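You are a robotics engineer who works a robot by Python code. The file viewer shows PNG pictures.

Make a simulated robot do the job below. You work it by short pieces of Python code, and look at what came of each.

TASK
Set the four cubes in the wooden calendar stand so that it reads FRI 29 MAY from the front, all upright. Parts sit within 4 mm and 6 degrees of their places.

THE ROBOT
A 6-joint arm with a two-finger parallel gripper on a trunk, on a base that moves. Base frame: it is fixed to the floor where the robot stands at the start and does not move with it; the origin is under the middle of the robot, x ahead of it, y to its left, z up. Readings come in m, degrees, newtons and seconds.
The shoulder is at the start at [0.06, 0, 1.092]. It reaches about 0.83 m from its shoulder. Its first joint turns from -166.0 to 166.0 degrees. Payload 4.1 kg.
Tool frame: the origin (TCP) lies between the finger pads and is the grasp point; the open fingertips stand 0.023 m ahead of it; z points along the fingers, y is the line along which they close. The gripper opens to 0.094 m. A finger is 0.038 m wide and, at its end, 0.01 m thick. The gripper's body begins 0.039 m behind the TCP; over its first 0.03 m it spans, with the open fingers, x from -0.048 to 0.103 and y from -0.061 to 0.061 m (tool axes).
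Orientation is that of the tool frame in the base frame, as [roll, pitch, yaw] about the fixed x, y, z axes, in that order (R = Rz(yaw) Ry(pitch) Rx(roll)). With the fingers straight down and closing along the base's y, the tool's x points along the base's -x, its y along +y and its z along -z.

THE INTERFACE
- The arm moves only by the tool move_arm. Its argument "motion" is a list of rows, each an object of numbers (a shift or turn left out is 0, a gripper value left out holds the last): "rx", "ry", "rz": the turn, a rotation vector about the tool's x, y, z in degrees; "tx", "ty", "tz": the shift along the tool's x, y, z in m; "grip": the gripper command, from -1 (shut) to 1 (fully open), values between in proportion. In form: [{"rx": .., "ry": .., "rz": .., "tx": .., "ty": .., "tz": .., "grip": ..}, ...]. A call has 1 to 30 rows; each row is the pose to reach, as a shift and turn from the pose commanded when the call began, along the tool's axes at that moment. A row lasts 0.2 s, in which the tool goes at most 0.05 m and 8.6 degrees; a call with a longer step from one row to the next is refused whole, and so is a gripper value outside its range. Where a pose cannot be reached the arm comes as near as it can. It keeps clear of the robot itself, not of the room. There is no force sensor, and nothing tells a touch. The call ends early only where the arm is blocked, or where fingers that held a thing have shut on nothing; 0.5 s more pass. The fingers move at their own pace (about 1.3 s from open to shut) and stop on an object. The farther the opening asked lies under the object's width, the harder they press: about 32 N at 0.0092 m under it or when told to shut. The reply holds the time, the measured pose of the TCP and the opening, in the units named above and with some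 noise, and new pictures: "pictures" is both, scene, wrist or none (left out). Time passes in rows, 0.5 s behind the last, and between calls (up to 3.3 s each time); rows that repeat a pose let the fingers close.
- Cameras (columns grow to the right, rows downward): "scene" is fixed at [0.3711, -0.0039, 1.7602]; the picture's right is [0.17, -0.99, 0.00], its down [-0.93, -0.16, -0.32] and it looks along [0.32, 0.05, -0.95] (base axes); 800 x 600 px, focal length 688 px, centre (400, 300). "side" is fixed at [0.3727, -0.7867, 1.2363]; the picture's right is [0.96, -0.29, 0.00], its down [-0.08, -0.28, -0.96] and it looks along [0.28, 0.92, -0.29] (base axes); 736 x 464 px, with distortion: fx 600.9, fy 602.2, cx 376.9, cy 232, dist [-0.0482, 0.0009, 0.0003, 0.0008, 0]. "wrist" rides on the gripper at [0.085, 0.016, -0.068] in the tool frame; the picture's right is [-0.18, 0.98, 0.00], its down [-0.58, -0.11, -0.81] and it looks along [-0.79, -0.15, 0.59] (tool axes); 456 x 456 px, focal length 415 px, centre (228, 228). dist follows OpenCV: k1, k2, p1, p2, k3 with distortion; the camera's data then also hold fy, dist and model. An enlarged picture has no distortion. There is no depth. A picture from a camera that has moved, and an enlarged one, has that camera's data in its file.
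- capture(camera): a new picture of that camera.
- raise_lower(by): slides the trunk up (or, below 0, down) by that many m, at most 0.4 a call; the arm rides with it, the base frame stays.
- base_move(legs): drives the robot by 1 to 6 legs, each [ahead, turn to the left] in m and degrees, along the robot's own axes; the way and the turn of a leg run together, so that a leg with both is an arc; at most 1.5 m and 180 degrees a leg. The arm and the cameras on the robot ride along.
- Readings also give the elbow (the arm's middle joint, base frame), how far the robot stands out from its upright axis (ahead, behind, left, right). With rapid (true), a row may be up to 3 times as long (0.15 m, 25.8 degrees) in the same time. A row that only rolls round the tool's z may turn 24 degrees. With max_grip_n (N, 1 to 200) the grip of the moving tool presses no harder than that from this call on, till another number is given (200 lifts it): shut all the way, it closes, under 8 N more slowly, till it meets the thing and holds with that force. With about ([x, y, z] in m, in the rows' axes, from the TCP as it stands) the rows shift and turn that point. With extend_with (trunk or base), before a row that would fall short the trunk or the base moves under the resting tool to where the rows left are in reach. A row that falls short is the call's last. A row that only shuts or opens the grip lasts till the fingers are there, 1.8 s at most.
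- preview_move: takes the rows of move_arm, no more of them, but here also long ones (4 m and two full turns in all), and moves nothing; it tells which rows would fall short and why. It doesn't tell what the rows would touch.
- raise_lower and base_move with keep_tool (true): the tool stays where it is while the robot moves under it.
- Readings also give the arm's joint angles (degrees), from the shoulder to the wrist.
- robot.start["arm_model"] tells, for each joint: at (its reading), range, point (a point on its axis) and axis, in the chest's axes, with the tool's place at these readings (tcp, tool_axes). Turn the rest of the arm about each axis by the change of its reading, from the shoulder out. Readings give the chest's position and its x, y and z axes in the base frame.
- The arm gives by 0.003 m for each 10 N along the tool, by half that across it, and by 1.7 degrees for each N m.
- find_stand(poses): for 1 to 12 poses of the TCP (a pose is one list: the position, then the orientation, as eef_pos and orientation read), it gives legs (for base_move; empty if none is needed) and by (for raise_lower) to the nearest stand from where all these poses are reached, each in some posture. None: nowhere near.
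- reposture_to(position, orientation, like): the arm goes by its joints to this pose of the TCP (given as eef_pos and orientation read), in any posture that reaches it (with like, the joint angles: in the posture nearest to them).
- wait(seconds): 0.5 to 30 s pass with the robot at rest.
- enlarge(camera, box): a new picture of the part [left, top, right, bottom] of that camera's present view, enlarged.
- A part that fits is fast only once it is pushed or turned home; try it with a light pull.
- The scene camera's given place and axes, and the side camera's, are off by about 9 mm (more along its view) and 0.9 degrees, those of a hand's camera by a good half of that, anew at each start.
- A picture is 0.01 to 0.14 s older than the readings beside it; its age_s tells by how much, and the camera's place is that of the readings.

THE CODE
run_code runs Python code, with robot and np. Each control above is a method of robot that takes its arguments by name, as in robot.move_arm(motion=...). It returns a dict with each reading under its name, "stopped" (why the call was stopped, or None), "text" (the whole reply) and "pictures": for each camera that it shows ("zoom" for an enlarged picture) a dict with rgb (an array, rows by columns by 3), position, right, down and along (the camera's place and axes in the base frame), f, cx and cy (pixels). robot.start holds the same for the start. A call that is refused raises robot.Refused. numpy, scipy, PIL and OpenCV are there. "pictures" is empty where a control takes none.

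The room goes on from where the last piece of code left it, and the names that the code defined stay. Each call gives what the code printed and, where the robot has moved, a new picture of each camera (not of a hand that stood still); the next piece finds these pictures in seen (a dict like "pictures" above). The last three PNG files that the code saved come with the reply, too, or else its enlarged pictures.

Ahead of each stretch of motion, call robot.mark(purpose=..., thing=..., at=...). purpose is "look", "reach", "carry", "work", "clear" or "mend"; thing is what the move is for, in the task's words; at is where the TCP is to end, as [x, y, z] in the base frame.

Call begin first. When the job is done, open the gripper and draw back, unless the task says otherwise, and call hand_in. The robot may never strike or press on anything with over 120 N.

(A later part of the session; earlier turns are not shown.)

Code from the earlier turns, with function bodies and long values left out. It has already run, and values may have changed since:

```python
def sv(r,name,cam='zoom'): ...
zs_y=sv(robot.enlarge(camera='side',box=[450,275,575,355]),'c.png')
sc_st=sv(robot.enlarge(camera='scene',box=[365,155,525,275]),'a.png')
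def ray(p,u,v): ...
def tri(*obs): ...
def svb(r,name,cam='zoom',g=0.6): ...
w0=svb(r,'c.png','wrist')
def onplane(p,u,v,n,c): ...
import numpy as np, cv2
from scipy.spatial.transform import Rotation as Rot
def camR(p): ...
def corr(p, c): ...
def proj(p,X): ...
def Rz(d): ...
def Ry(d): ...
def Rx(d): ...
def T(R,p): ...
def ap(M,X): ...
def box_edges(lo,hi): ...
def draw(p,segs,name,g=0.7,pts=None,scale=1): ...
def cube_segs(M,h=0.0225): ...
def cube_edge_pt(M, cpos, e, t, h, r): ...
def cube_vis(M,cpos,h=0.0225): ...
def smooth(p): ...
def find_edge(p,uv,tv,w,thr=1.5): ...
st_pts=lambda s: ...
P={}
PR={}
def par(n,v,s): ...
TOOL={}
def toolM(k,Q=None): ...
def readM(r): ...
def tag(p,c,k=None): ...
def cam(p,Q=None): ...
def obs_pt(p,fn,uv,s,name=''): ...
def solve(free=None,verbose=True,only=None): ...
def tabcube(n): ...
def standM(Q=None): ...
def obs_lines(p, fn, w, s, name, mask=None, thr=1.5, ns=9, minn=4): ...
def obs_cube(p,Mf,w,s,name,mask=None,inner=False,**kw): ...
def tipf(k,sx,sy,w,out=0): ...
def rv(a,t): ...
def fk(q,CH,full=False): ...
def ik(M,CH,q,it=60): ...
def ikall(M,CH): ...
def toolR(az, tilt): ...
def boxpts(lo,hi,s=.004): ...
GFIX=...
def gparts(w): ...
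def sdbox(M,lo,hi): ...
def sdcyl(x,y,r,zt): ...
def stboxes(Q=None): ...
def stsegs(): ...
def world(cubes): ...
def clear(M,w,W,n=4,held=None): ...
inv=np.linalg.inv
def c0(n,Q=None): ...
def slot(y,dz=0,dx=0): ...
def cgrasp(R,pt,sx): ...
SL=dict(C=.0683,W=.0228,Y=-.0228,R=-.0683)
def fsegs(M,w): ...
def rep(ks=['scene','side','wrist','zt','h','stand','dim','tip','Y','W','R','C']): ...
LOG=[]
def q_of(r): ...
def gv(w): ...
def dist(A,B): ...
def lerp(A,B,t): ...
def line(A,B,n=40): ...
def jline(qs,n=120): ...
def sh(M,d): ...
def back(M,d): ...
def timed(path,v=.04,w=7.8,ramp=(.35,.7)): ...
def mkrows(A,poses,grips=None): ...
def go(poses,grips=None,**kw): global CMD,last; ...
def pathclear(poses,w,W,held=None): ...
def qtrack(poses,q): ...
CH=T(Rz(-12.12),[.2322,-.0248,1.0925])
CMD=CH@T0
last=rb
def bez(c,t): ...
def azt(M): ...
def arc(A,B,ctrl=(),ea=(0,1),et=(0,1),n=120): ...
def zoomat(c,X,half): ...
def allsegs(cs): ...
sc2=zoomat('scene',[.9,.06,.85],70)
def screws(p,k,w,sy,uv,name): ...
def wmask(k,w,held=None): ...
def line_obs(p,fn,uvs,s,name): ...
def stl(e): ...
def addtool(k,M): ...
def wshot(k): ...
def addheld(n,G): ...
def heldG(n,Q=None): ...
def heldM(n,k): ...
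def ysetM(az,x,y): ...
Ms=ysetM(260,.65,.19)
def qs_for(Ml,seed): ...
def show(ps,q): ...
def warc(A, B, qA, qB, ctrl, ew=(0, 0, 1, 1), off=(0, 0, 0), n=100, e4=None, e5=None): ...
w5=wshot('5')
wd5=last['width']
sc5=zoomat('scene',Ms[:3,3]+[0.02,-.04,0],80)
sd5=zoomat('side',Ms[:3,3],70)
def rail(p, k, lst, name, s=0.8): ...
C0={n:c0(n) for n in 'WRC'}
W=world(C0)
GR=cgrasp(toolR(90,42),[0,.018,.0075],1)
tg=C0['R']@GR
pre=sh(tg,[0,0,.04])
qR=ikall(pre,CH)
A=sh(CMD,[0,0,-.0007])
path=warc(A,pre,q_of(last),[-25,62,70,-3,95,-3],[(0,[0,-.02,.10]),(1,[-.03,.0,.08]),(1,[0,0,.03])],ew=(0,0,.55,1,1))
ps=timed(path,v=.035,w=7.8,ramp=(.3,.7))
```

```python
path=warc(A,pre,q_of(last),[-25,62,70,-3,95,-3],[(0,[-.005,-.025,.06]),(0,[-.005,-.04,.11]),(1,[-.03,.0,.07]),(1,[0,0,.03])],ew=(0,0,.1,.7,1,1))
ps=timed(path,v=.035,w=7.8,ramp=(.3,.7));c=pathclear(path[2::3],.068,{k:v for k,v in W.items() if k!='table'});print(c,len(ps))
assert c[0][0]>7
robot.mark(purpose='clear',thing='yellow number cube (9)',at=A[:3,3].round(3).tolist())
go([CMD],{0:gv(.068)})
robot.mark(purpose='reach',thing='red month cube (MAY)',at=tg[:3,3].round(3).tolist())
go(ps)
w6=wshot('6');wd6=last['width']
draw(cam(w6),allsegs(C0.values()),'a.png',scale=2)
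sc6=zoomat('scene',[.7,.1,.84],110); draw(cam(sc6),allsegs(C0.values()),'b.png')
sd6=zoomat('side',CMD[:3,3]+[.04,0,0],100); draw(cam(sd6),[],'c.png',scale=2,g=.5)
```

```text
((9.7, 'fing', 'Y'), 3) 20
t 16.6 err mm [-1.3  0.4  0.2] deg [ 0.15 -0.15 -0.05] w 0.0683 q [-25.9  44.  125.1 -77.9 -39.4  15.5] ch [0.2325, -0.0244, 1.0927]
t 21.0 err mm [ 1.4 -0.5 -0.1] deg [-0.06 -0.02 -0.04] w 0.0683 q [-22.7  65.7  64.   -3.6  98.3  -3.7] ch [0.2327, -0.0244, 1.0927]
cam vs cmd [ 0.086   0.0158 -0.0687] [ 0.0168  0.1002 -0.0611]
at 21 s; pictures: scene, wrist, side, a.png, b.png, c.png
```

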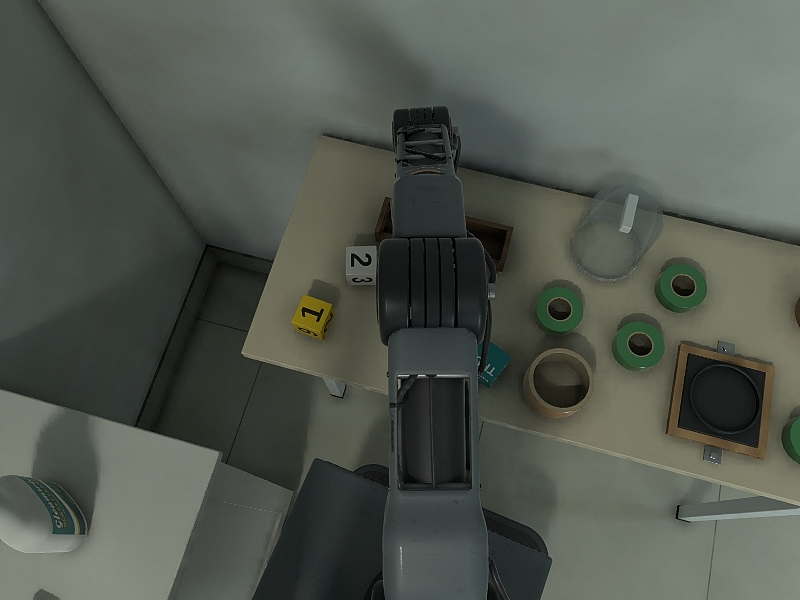

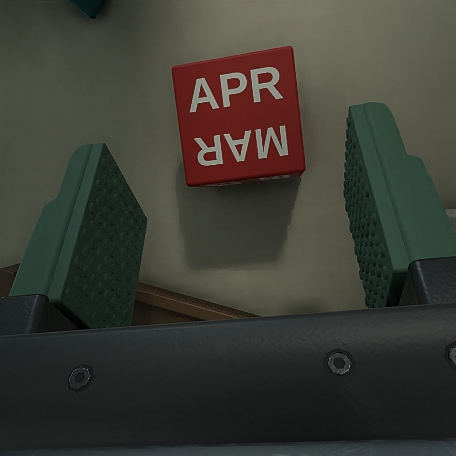

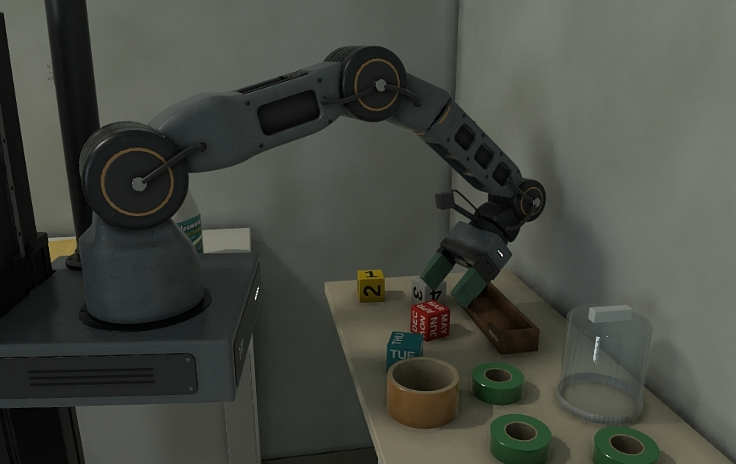

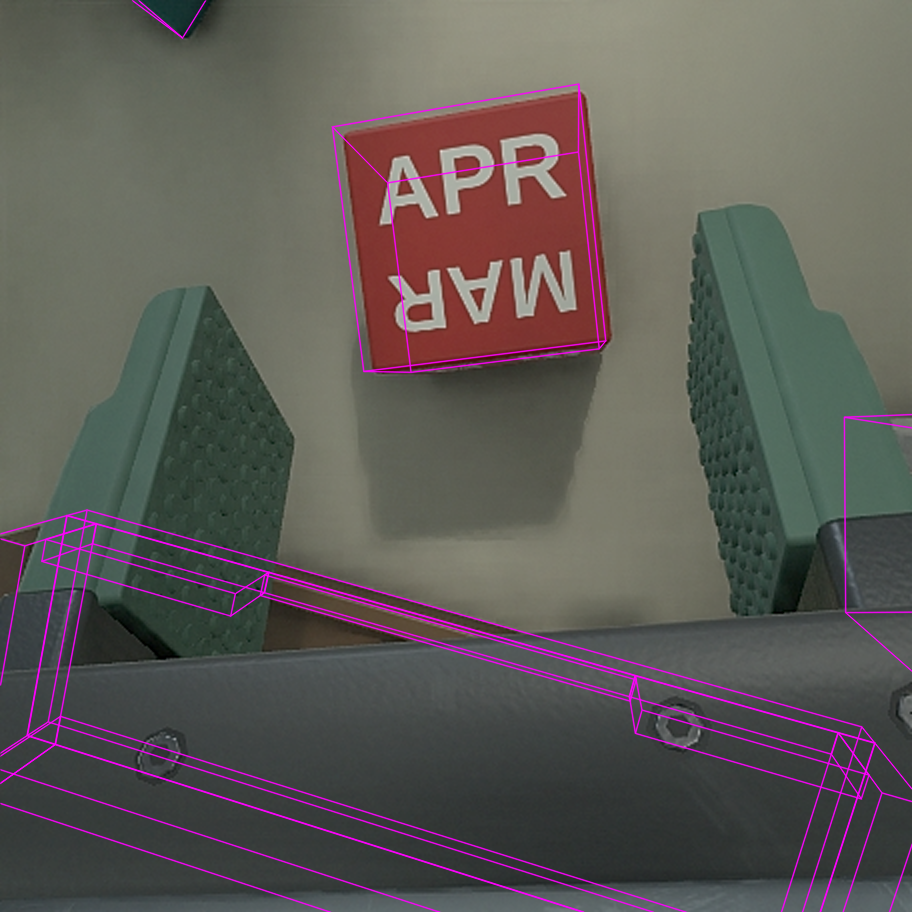

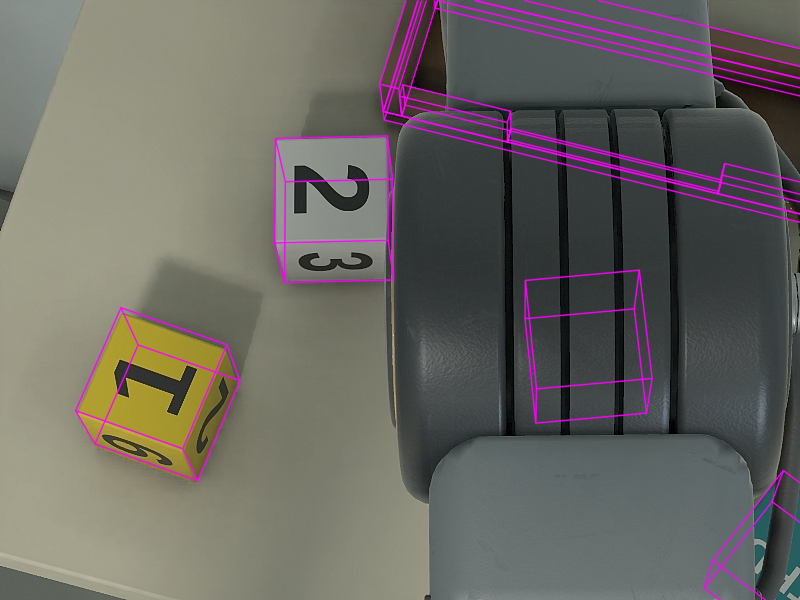

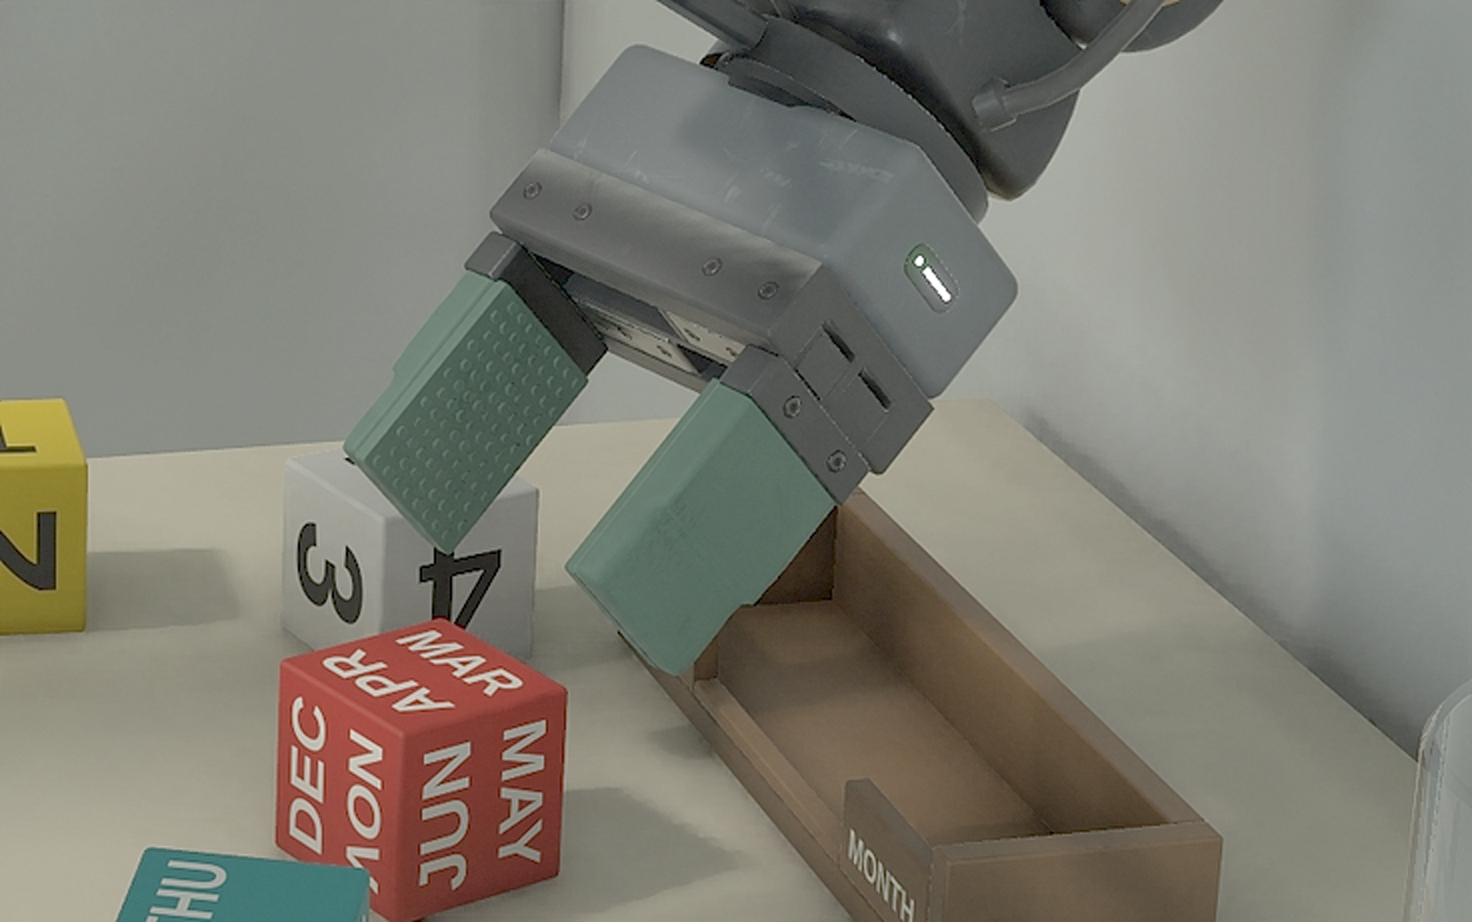

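```python
rail(sd6,'6',[(1,2,532/2,190/2),(1,1,582/2,211/2),(1,-1,712/2,266/2),(1,-2,769/2,290/2)],'rs6')
screws(sd6,'6',wd6,-1,np.array([(793,407),(837,461)])/2,'fs6')
for w in(8,3):
    gw=obs_cube(w6,tabcube('R'),w,.6,'eR6',wmask('6',wd6));SG=solve()
KS=['scene','side','wrist','zt','h','stand','dim','tip','rs','fs']
rep(KS+['gY1','W','R','C','n_1','n_2','n_3','n_5','n_6'])
zt=P['zt'][0];C0.update({n:c0(n) for n in 'WRC'});W=world(C0)
draw(cam(w6),allsegs(C0.values()),'a.png',scale=2,pts=gw)
for M,r in LOG:
    F=fk(q_of(r),T(Rz(-12.12),[.2326,-.0244,1.0927]));print(((F-M)[:3,3]*1e3).round(1),((readM(r)-M)[:3,3]*1e3).round(1),Rot.from_matrix(F[:3,:3]@M[:3,:3].T).as_rotvec(degrees=True).round(2),r['chest axes'][1])
```

```text
cost 99.60345786918981 bad [('eWside', 1.6), ('eY2s', 1.9), ('eR6', 4.0)]
cost 89.61339075073332 bad [('eWside', 1.6), ('eY2s', 1.9), ('eR6', 1.7)]
scene [-0.0004 -0.0088 -0.0058  0.0034 -0.0195 -0.0042] [0.0015 0.0016 0.0013 0.0015 0.0015 0.0009]
side [-0.0089  0.0008  0.0063 -0.0046 -0.0016 -0.0096] [0.0007 0.0006 0.0013 0.0006 0.0008 0.0007]
wrist [-0.001  -0.0028 -0.0052  0.0114 -0.0065 -0.0029] [0.0002 0.0003 0.0003 0.0015 0.0017 0.0018]
zt [0.8003] [0.0003]
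h [0.0225 0.0014] [0.     0.0002]
stand [ 0.8124  0.0265 -5.1124] [0.0003 0.0003 0.0866]
dim [0.0312 0.0989 0.0358 0.0285 0.0233 0.0909 0.0087 0.045  0.0286 0.0113] [0.0003 0.0002 0.0002 0.0002 0.0002 0.0003 0.0006 0.0002 0.0003 0.0005]
tip [0.0183 0.023  0.0008] [0.0002 0.0003 0.0002]
rs [ 0.0263  0.0217  0.0395 -0.0487] [0.0002 0.0001 0.0001 0.0003]
fs [0.01   0.062  0.0335] [0.0001 0.0003 0.0003]
gY1 [0.0012 0.     0.0004 0.0019 0.0039 0.0011] [0.0003 0.0002 0.0004 0.0066 0.0123 0.0055]
W [ 0.7404  0.1367 11.2945] [0.0003 0.0003 0.1968]
R [ 0.6997  0.0261 15.4331] [0.0002 0.0002 0.1732]
C [  0.6256  -0.0658 -28.232 ] [0.0003 0.0003 0.1612]
n_1 [-0.0002 -0.     -0.0003  0.0002  0.0001  0.0001] [0.0004 0.0004 0.0003 0.0014 0.0012 0.0014]
n_2 [-0.0008  0.0006 -0.0004 -0.0014  0.0004 -0.0009] [0.0003 0.0002 0.0003 0.0013 0.0013 0.0012]
n_3 [ 0.0006  0.0002 -0.0001  0.0001  0.0004  0.0007] [0.0003 0.0003 0.0003 0.0015 0.0015 0.0014]
n_5 [ 0.0004 -0.      0.0005 -0.0004 -0.      0.0005] [0.0003 0.0003 0.0003 0.0014 0.0014 0.0013]
n_6 [ 0.     -0.0008  0.0001 -0.     -0.0003  0.0001] [0.0003 0.0002 0.0003 0.0014 0.0013 0.0014]
[-0.7  1.4  0.5] [-1.7  0.1 -1.1] [-0.03  0.05  0.03] [0.2108, 0.9775, -0.0001]
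[ 0.3  1.5 -0.4] [0.  0.  0.4] [-0.08  0.18  0.11] [0.2108, 0.9775, -0.0002]
[1.2 0.4 0.3] [ 0.3 -0.3  0.2] [-0.18  0.04  0.03] [0.2108, 0.9775, -0.0001]
[0.5 0.1 0.6] [ 0.3 -0.6  0.7] [ 0.08 -0.09 -0.07] [0.2108, 0.9775, -0.0002]
[-0.2 -0.1  0.9] [-1.3  0.4  0.2] [ 0.05 -0.19 -0.04] [0.2108, 0.9775, -0.0001]
[ 0.5 -0.7  0.4] [ 1.4 -0.5 -0.1] [-0.05  0.1  -0.05] [0.2108, 0.9775, -0.0001]
at 21 s; pictures: a.png
```

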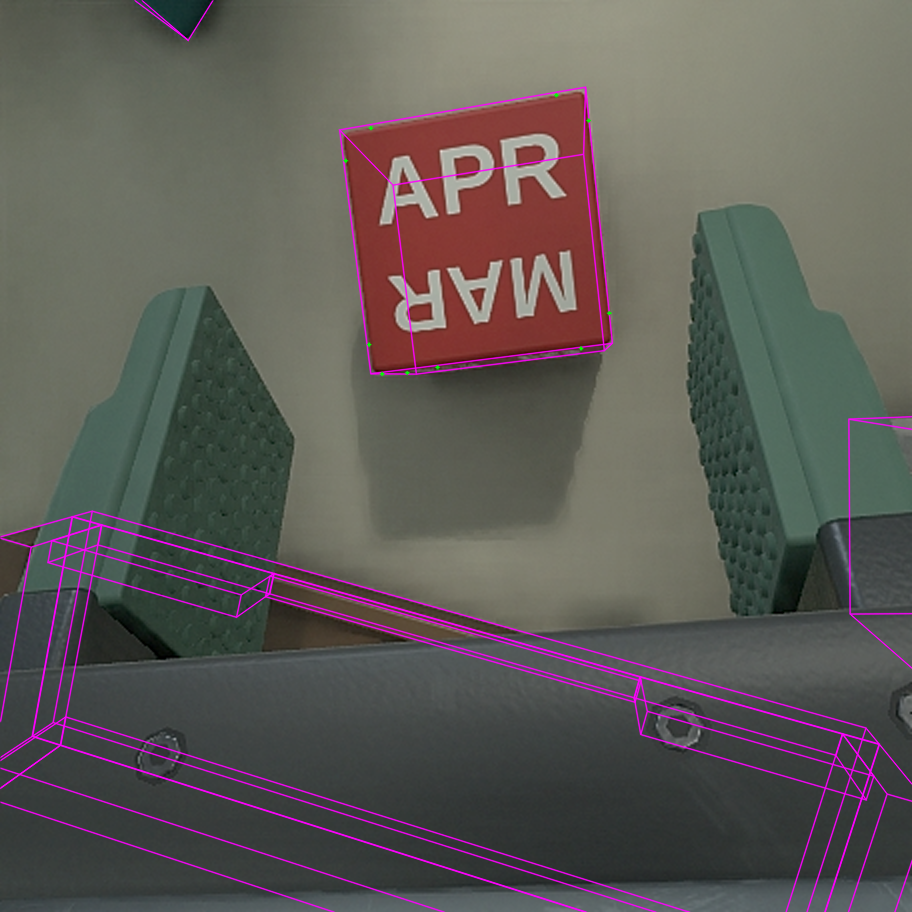

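```python
def addtool(k,M): TOOL[k]=M.copy(); par('n_'+k,np.zeros(6),[.0007]*3+[.002]*3)
for k in '123456': PR['n_'+k]=(np.zeros(6),np.array([.0007]*3+[.002]*3))
tg=C0['R']@GR;print(clear(tg,.068,W))
robot.mark(purpose='reach',thing='red month cube (MAY)',at=tg[:3,3].round(3).tolist())
ps=timed(line(CMD,tg),v=.015);go(ps+[tg],{len(ps):-1})
w7=wshot('7');wd7=last['width'];addheld('R',inv(GR))
for w in (9,3):
    gw=obs_cube(w7,heldM('R','7'),w,.8,'hR7',wmask('7',wd7)); print(solve(['gR'],only=lambda n:n=='hR7'),P['gR'])
draw(cam(w7),cube_segs(heldM('R','7')(P)),'a.png',scale=2,pts=gw)
sd7=zoomat('side',CMD[:3,3]+[.02,0,0],80); draw(cam(sd7),cube_segs(heldM('R','7')(P)),'c.png',scale=2,g=.5)
```

```text
[(8.8, 'box', 'day'), (11.5, 'fing', 'R'), (12.2, 'fing', 'table'), (16.6, 'fing', 'mon')]
t 23.5 err mm [-0.4  0.6 -0. ] deg [-0.13 -0.04 -0.08] w 0.0441 q [-22.9  71.2  60.7  -3.5  96.   -3.4] ch [0.2326, -0.0244, 1.0927]
cam vs cmd [ 0.0846  0.0172 -0.0692] [-0.167   0.0756 -0.2387]
cost 0.06326588238679424 bad []
{'gR': array([0.0014, 0.0002, 0.0015, 0.0086, 0.0255, 0.0086])} [ 0.0004 -0.     -0.0004  0.0008  0.0033 -0.0008]
cost 0.12734313157633606 bad []
{'gR': array([0.0003, 0.0002, 0.0004, 0.008 , 0.0094, 0.0076])} [ 0.0005 -0.     -0.0004  0.0003 -0.0054 -0.0008]
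at 24 s; pictures: scene, wrist, side, a.png, c.png
```

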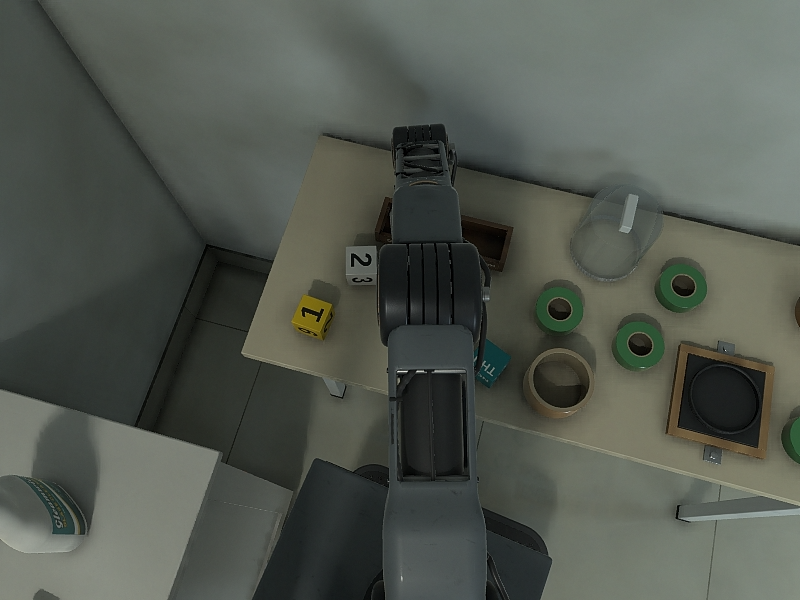

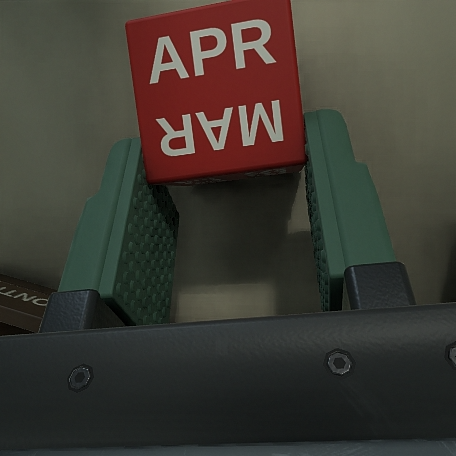

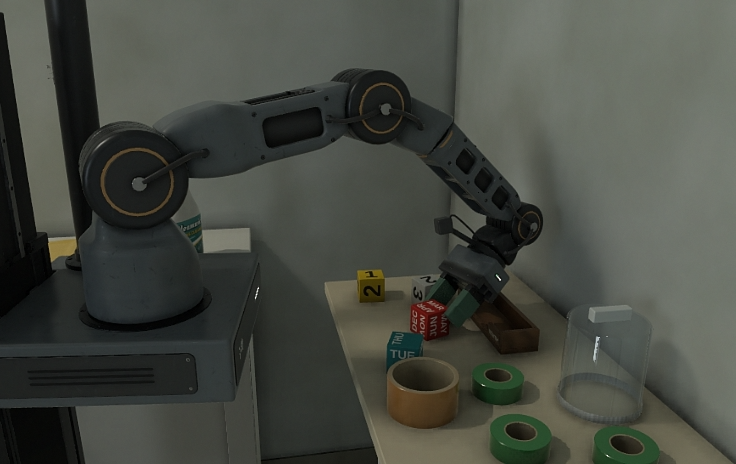

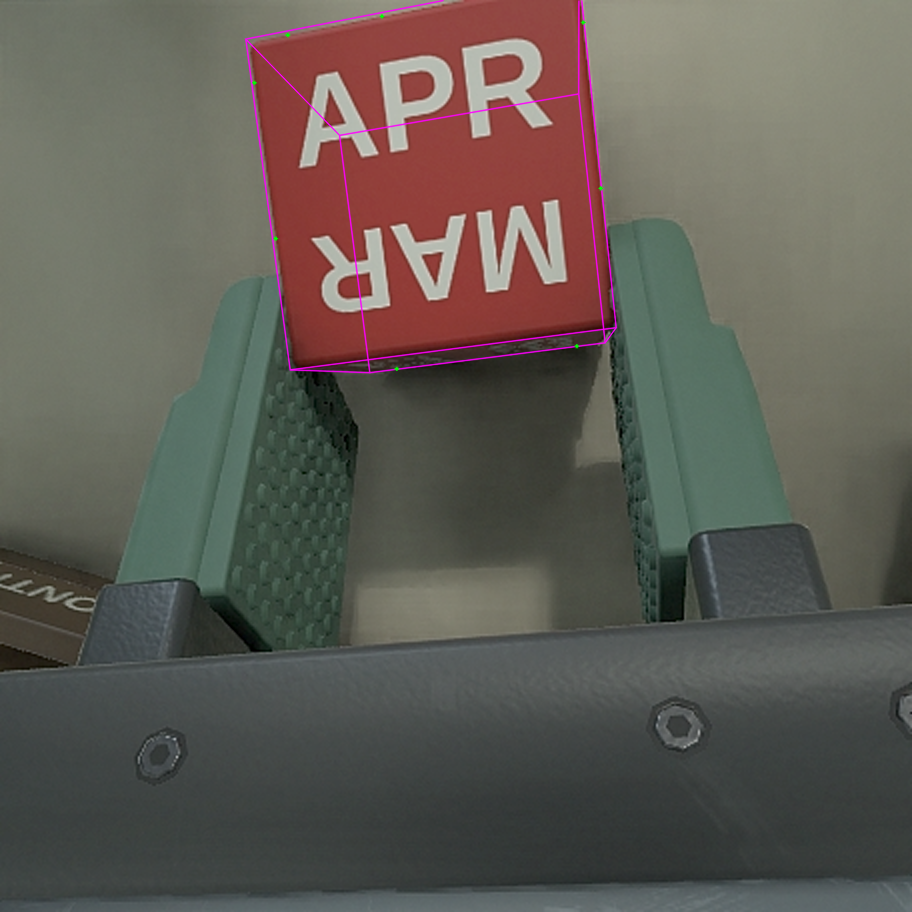

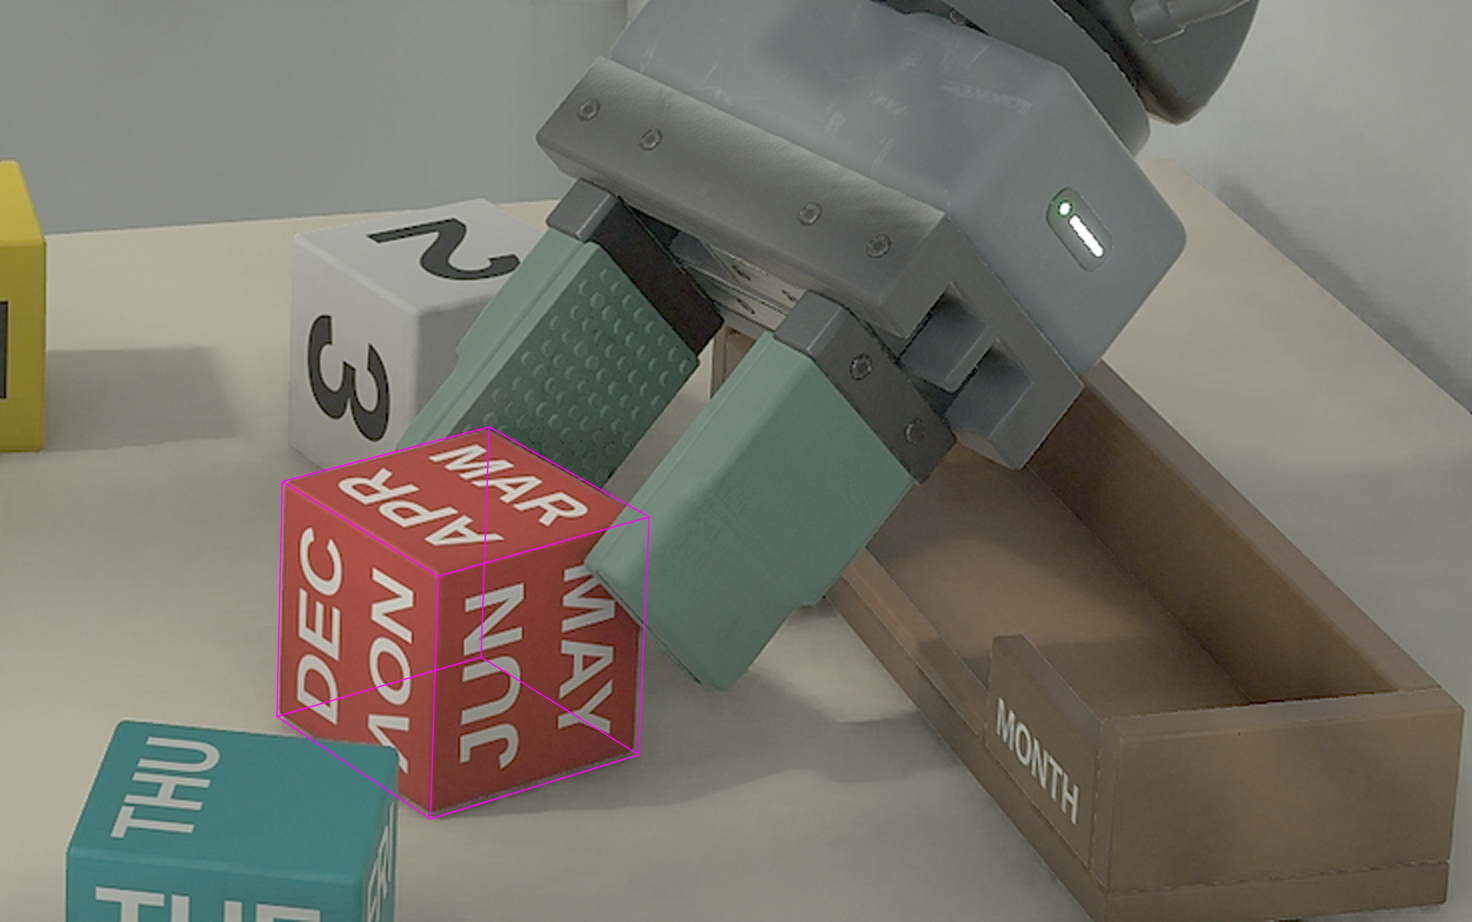

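```python
rail(sd7,'7',[(1,2,588/2,109/2),(1,1,651/2,138/2),(1,-1,809/2,214/2),(1,-2,878/2,245/2)],'rs7')
screws(sd7,'7',wd7,-1,np.array([(861,366),(915,431)])/2,'fs7')
obs_cube(sd7,heldM('R','7'),4,.8,'hR7s',lambda uv,X,c:not(uv[0]>305 and uv[1]<320))
SG=solve();rep(['zt','stand','gR','n_7'])
HR=heldG('R');W=world({k:C0[k] for k in 'WYC'})
hov=slot(SL['R']+.004,.032)@inv(HR);print(ikall(hov,CH))
path=arc(CMD,hov,[CMD[:3,3]+[-.005,0,.08],hov[:3,3]+[-.02,0,.06],hov[:3,3]+[0,0,.04]],ea=(0,0,.5,1,1),et=(0,0,.7,1,1))
ps=timed(path,v=.03,w=7.8,ramp=(.25,.55,.85));show(ps,q_of(last));cl=[clear(M,.045,W,1,HR)[0] for M in ps];print(cl)
print(robot.preview_move(motion=mkrows(CMD,ps[:30]))['text'])
```

```text
cost 83.8716423424223 bad [('eWside', 1.6), ('eY2s', 1.9), ('eR6', 1.7)]
zt [0.8004] [0.0004]
stand [ 0.8124  0.0264 -5.1411] [0.0004 0.0004 0.0967]
gR [ 0.0006 -0.     -0.0005  0.0018 -0.0042  0.0012] [0.0002 0.0002 0.0004 0.0054 0.0062 0.0062]
n_7 [-0.0001  0.0002  0.0001 -0.0003 -0.     -0.0003] [0.0004 0.0006 0.0004 0.0018 0.0018 0.0019]
[array([-26.5205,  55.2598,  78.7038, -42.2868,  68.9832, 133.3806]), array([-26.5139,  55.2621,  78.6974, 137.7157, -68.9842, -46.6297])]
[[-23  70  62  -3  96  -3   0 735  35 849]
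 [-22  67  65  -2  95  -3   0 736  34 865]
 [-21  62  69   0  90   0   0 739  30 883]
 [-19  57  74   2  85   3   0 743  25 896]
 [-18  53  78   4  79   6   0 748  21 905]
 [-17  49  82   5  73   9   0 752  17 912]
 [-16  46  85   6  67  14   0 756  13 918]
 [-16  43  89   6  62  18   0 761  10 923]
 [-16  41  92   5  56  24   0 765   6 927]
 [-16  39  95   3  50  32   0 769   3 931]
 [-17  37  97   0  46  40   0 773   0 933]
 [-18  36  99  -6  42  51   0 778  -2 935]
 [-19  36 100 -13  40  63   0 782  -5 936]
 [-20  36 100 -20  39  77   0 785  -8 937]
 [-21  37  99 -28  40  90   0 789 -10 937]
 [-23  38  98 -34  44 102   0 793 -12 936]
 [-24  41  95 -39  48 111   0 797 -14 934]
 [-25  43  92 -41  54 119   0 800 -16 930]
 [-26  47  87 -42  60 125   0 803 -18 925]
 [-26  51  83 -42  65 130   0 806 -18 918]
 [-26  54  80 -42  69 133   0 807 -19 908]
 [-27  55  79 -42  69 133   0 808 -19 900]]
[(7.6, 'held', 'table'), (21.7, 'held', 'table'), (25.3, 'wrist', 'wall'), (31.5, 'wrist', 'wall'), (40.1, 'wrist', 'wall'), (50.4, 'held', 'mon'), (52.2, 'held', 'mon'), (52.7, 'held', 'mon'), (50.5, 'held', 'mon'), (45.9, 'held', 'mon'), (40.3, 'held', 'mon'), (36.6, 'held', 'mon'), (35.5, 'held', 'mon'), (36.4, 'held', 'mon'), (33.7, 'held', 'back'), (31.5, 'held', 'back'), (30.2, 'held', 'back'), (28.7, 'held', 'back'), (25.8, 'held', 'back'), (20.5, 'held', 'back'), (12.0, 'held', 'back'), (5.0, 'held', 'back')]
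every row is in reach
at 24 s; pictures: scene, wrist, side
```

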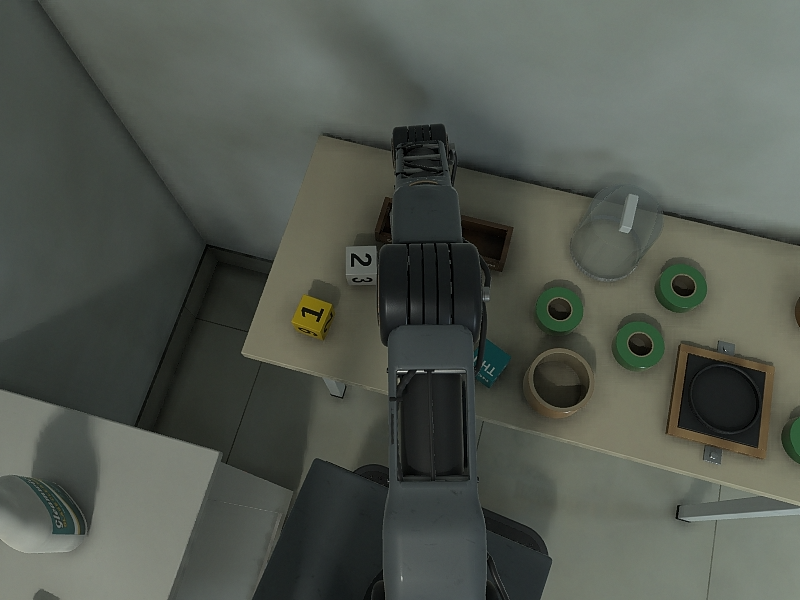

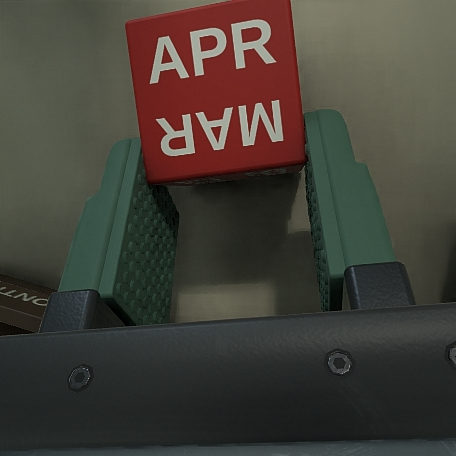

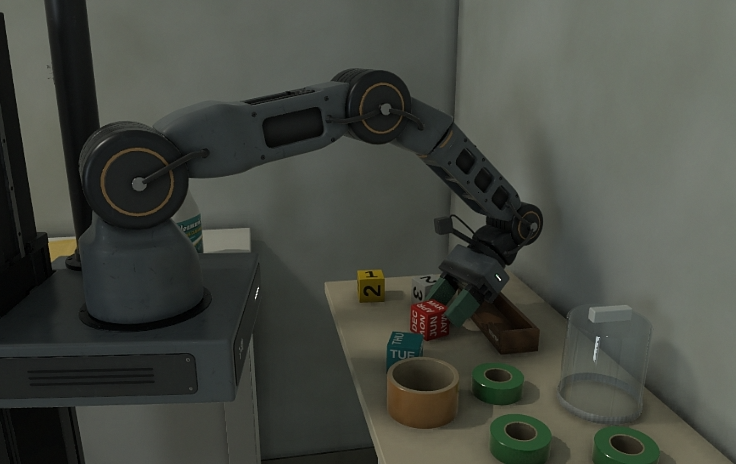

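```python
robot.mark(purpose='carry',thing='red month cube (MAY)',at=(slot(SL['R'])@inv(HR))[:3,3].round(3).tolist())
def soft(ps): return ps[:-1]+[lerp(ps[-2],ps[-1],.72),ps[-1]]
go(soft(ps))
w8=wshot('8');wd8=last['width'];Mh=heldM('R','8')(P)
sc8=zoomat('scene',Mh[:3,3]-[0,0,.01],60);sd8=zoomat('side',Mh[:3,3]-[0,0,.01],62)
draw(cam(sc8),cube_segs(Mh),'b.png',scale=2,g=.5);draw(cam(sd8),cube_segs(Mh),'c.png',scale=2,g=.5);draw(cam(w8),allsegs([Mh]),'a.png',scale=2,g=.5)
```

```text
t 28.6 err mm [-1.1 -1.   0.1] deg [0.08 0.25 0.02] w 0.044 q [-26.5  55.2  78.8 -42.1  68.9 133.1] ch [0.2325, -0.0244, 1.0927]
cam vs cmd [ 0.0852  0.014  -0.0698] [ 0.0005  0.1856 -0.042 ]
at 29 s; pictures: scene, wrist, side, b.png, c.png, a.png
```

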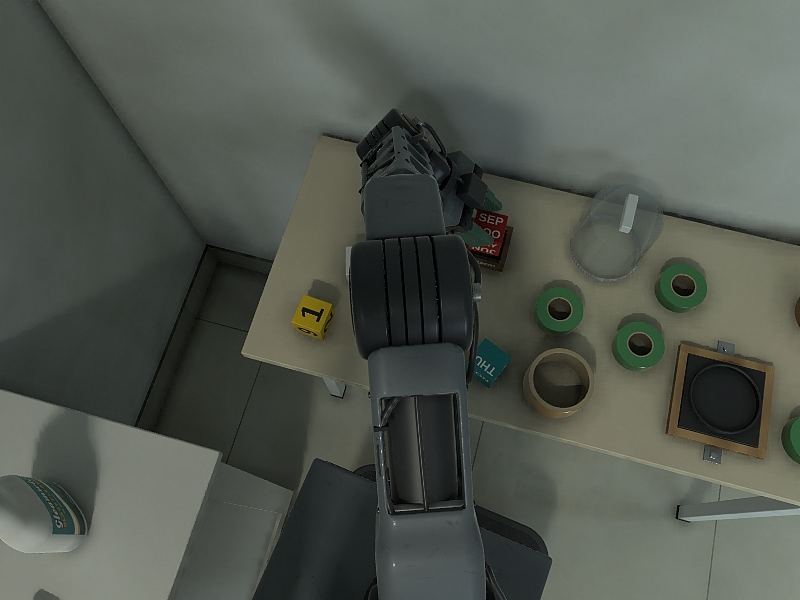

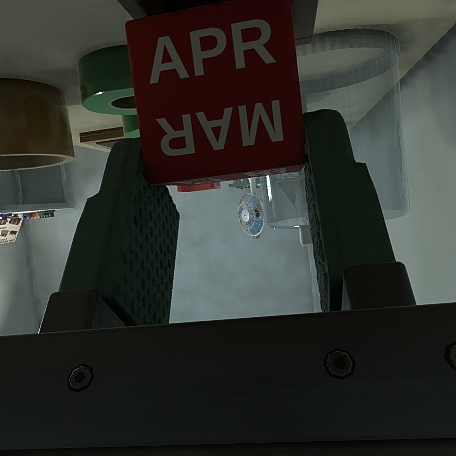

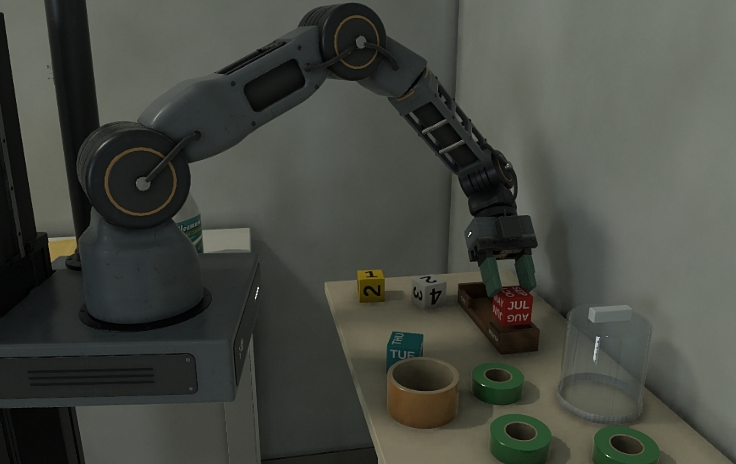

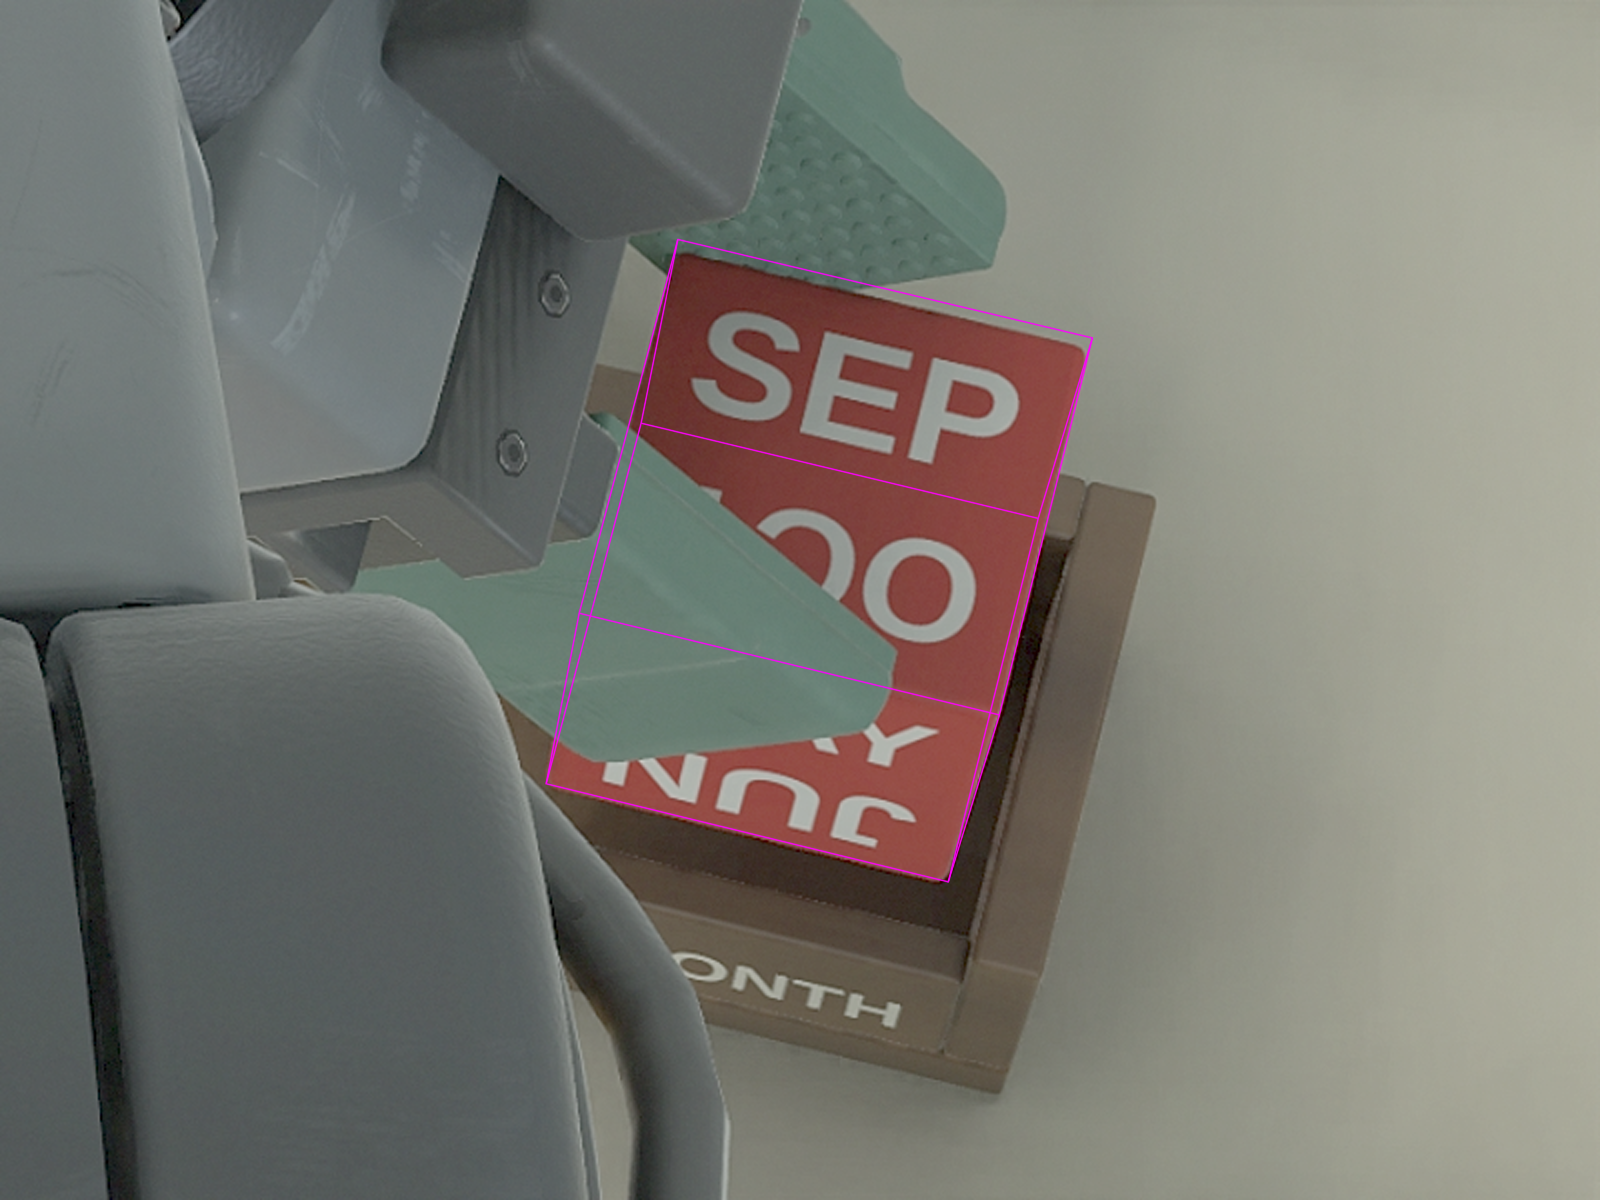

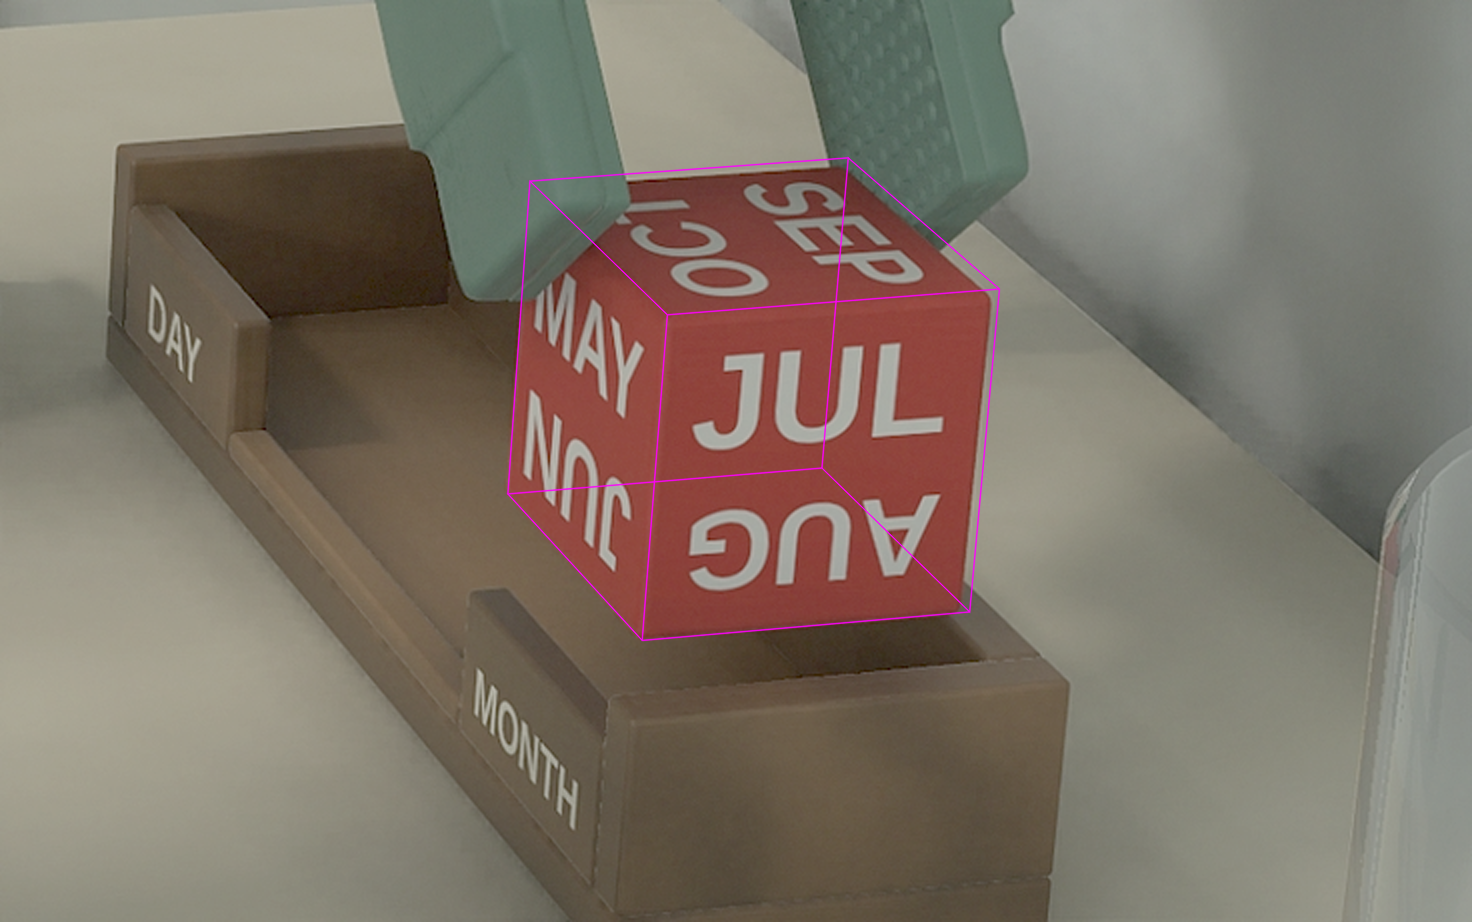

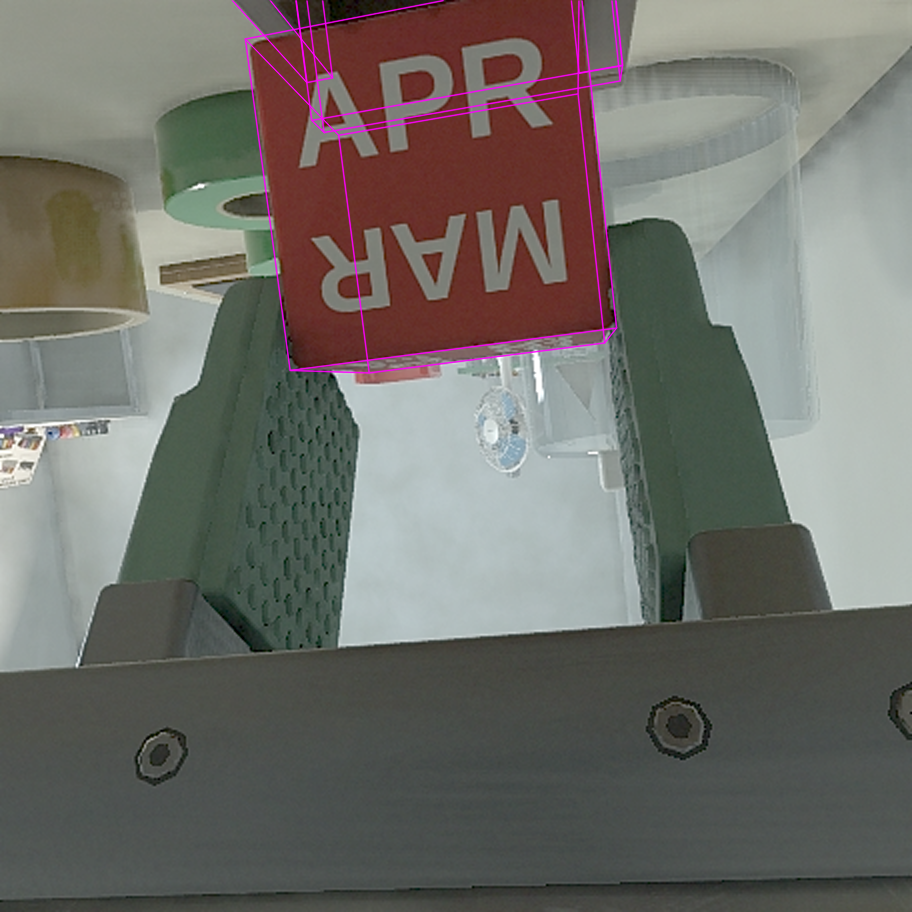

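```python
def hullmask(p,boxes,dil=5):
    c=cam(p);m=np.zeros(p['rgb'].shape[:2],np.uint8)
    for X in boxes: cv2.fillConvexPoly(m,cv2.convexHull(proj(c,X).astype(np.int32)),1)
    return cv2.dilate(m,np.ones((dil,dil),np.uint8))
def vismask(k,w,others=(),stand=True):
    fs=[]
    if k:
        M=toolM(k)
        for s in(1,-1):
            fs+=[sdbox(M,[-.021,s*(w/2+.001),-.04],[.021,s*(w/2+.012),.025]),sdbox(M,[-.022,s*(w/2+.001),-.04],[.022,s*(w/2+.017),.004])]
        fs+=[sdbox(M,[-.03,-.054,-.22],[.03,.054,-.038]),sdbox(M,[-.05,-.02,-.087],[-.02,.02,-.045])]
    if stand: fs+=[sdbox(standM(),*b) for n,b in stboxes().items() if n!='floor']
    fs+=[sdbox(M,[-.023]*3,[.023]*3) for M in others]
    def f(uv,X,c):
        d=c['position']-X;L=np.linalg.norm(d);pts=X+np.arange(.003,min(L,.3),.001)[:,None]*d/L
        return all(g(pts).min()>.0004 for g in fs)
    return f
def sil(lo,hi,e,cp,S,r=.001):
    a,sb,sc=e;b,c=(a+1)%3,(a+2)%3;lo=np.array(lo);hi=np.array(hi);Pm=(lo+hi)/2
    Pm[b]=hi[b]-r if sb>0 else lo[b]+r;Pm[c]=hi[c]-r if sc>0 else lo[c]+r
    o=np.zeros(3);o[b]=sb;o[c]=sc;n=np.cross(np.eye(3)[a],ap(inv(S),cp)-Pm);n/=np.linalg.norm(n);n*=np.sign(n@o)
    A=Pm+r*n;B=A.copy();A[a]=lo[a];B[a]=hi[a];return ap(S,A),ap(S,B)
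def stfn(lst): return lambda Q,cp:[sil(*stboxes(Q)[n],e,cp,standM(Q)) for n,e in lst]
# edge=(axis, sign of next axis, sign of the one after)
LS=[('back',(1,1,1)),('day',(1,1,1)),('mon',(1,1,1)),('lip',(1,1,1)),('left',(0,1,1)),('right',(0,-1,1)),('floor',(1,-1,-1))]
LD=[('back',(1,1,1)),('day',(1,1,1)),('mon',(1,1,1)),('left',(0,1,1)),('right',(2,1,-1)),('left',(2,-1,1)),('right',(0,1,1)),('floor',(1,-1,-1)),('floor',(0,-1,-1))]
ga=obs_lines(sc_st,stfn(LS),4,.6,'stS',thr=1);gb=obs_lines(zs_y,stfn(LD),4,.6,'stD',thr=1)
line_obs(sc_st,stl('[[d,l,fl],[d,-l,fl]]'),np.array([(300,563),(1300,797)])/2,1,'stfl')
for w in(7,3):
    gs=obs_cube(sc8,heldM('R','8'),w,.7,'hR8c',vismask('8',wd8));gd=obs_cube(sd8,heldM('R','8'),w,.7,'hR8s',vismask('8',wd8))
    if w==7: rail(sc8,'8',[(-1,-1,554/2,294/2),(-1,-2,512/2,453/2)],'rs8')
    SG=solve()
rep(KS+['gR','n_8'])
def instand(M):
    D=inv(standM())@M;return ((D[:3,3]-[0,0,P['dim'][6]+.0225])*1e3).round(2),Rot.from_matrix(D[:3,:3]).as_rotvec(degrees=True).round(2)
print(instand(heldM('R','8')(P)))
draw(cam(sc_st),stsegs(),'a.png',scale=2,g=.5,pts=ga);draw(cam(sd8),allsegs([heldM('R','8')(P)]),'b.png',scale=2,g=.5,pts=gd)
```

```text
cost 99.47787646953553 bad [('stFRb', 1.9), ('stBRb', 1.8), ('stiBR', 1.5), ('stfBL', 1.6), ('eWside', 1.6), ('eY2s', 2.0), ('eR6', 1.7), ('stfl', 2.3)]
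cost 99.60968239422273 bad [('stFRb', 1.9), ('stBRb', 1.8), ('stiBR', 1.5), ('stfBL', 1.6), ('eWside', 1.6), ('eY2s', 1.9), ('eR6', 1.7), ('stfl', 2.3)]
scene [-0.0019 -0.0085 -0.0048  0.004  -0.018  -0.004 ] [0.0014 0.0013 0.0016 0.0013 0.0014 0.0011]
side [-0.0091  0.0009  0.007  -0.0045 -0.0011 -0.0095] [0.0009 0.0006 0.0016 0.0005 0.001  0.0007]
wrist [-0.001  -0.0028 -0.0053  0.0118 -0.0064 -0.0029] [0.0002 0.0003 0.0003 0.0015 0.0017 0.0018]
zt [0.8004] [0.0004]
h [0.0225 0.0014] [0.     0.0001]
stand [ 0.8126  0.0263 -5.112 ] [0.0003 0.0003 0.0726]
dim [0.031  0.0991 0.036  0.029  0.0232 0.0908 0.0096 0.0449 0.029  0.0116] [0.0002 0.0002 0.0001 0.0002 0.0001 0.0003 0.0006 0.0002 0.0002 0.0004]
tip [0.0183 0.023  0.0008] [0.0002 0.0003 0.0002]
rs [ 0.0265  0.0216  0.0394 -0.0488] [0.0001 0.0001 0.0001 0.0003]
fs [0.01   0.0619 0.0334] [0.0001 0.0002 0.0003]
gR [ 0.0007 -0.0001 -0.0005  0.0035 -0.0019 -0.0024] [0.0002 0.0001 0.0003 0.0033 0.0034 0.0035]
n_8 [-0.0002 -0.0001 -0.0003  0.001   0.0029 -0.0002] [0.0003 0.0004 0.0003 0.0017 0.0016 0.0019]
(array([ -0.69, -64.16,  30.65]), array([0.18, 0.38, 0.05]))
at 29 s; pictures: a.png, b.png
```

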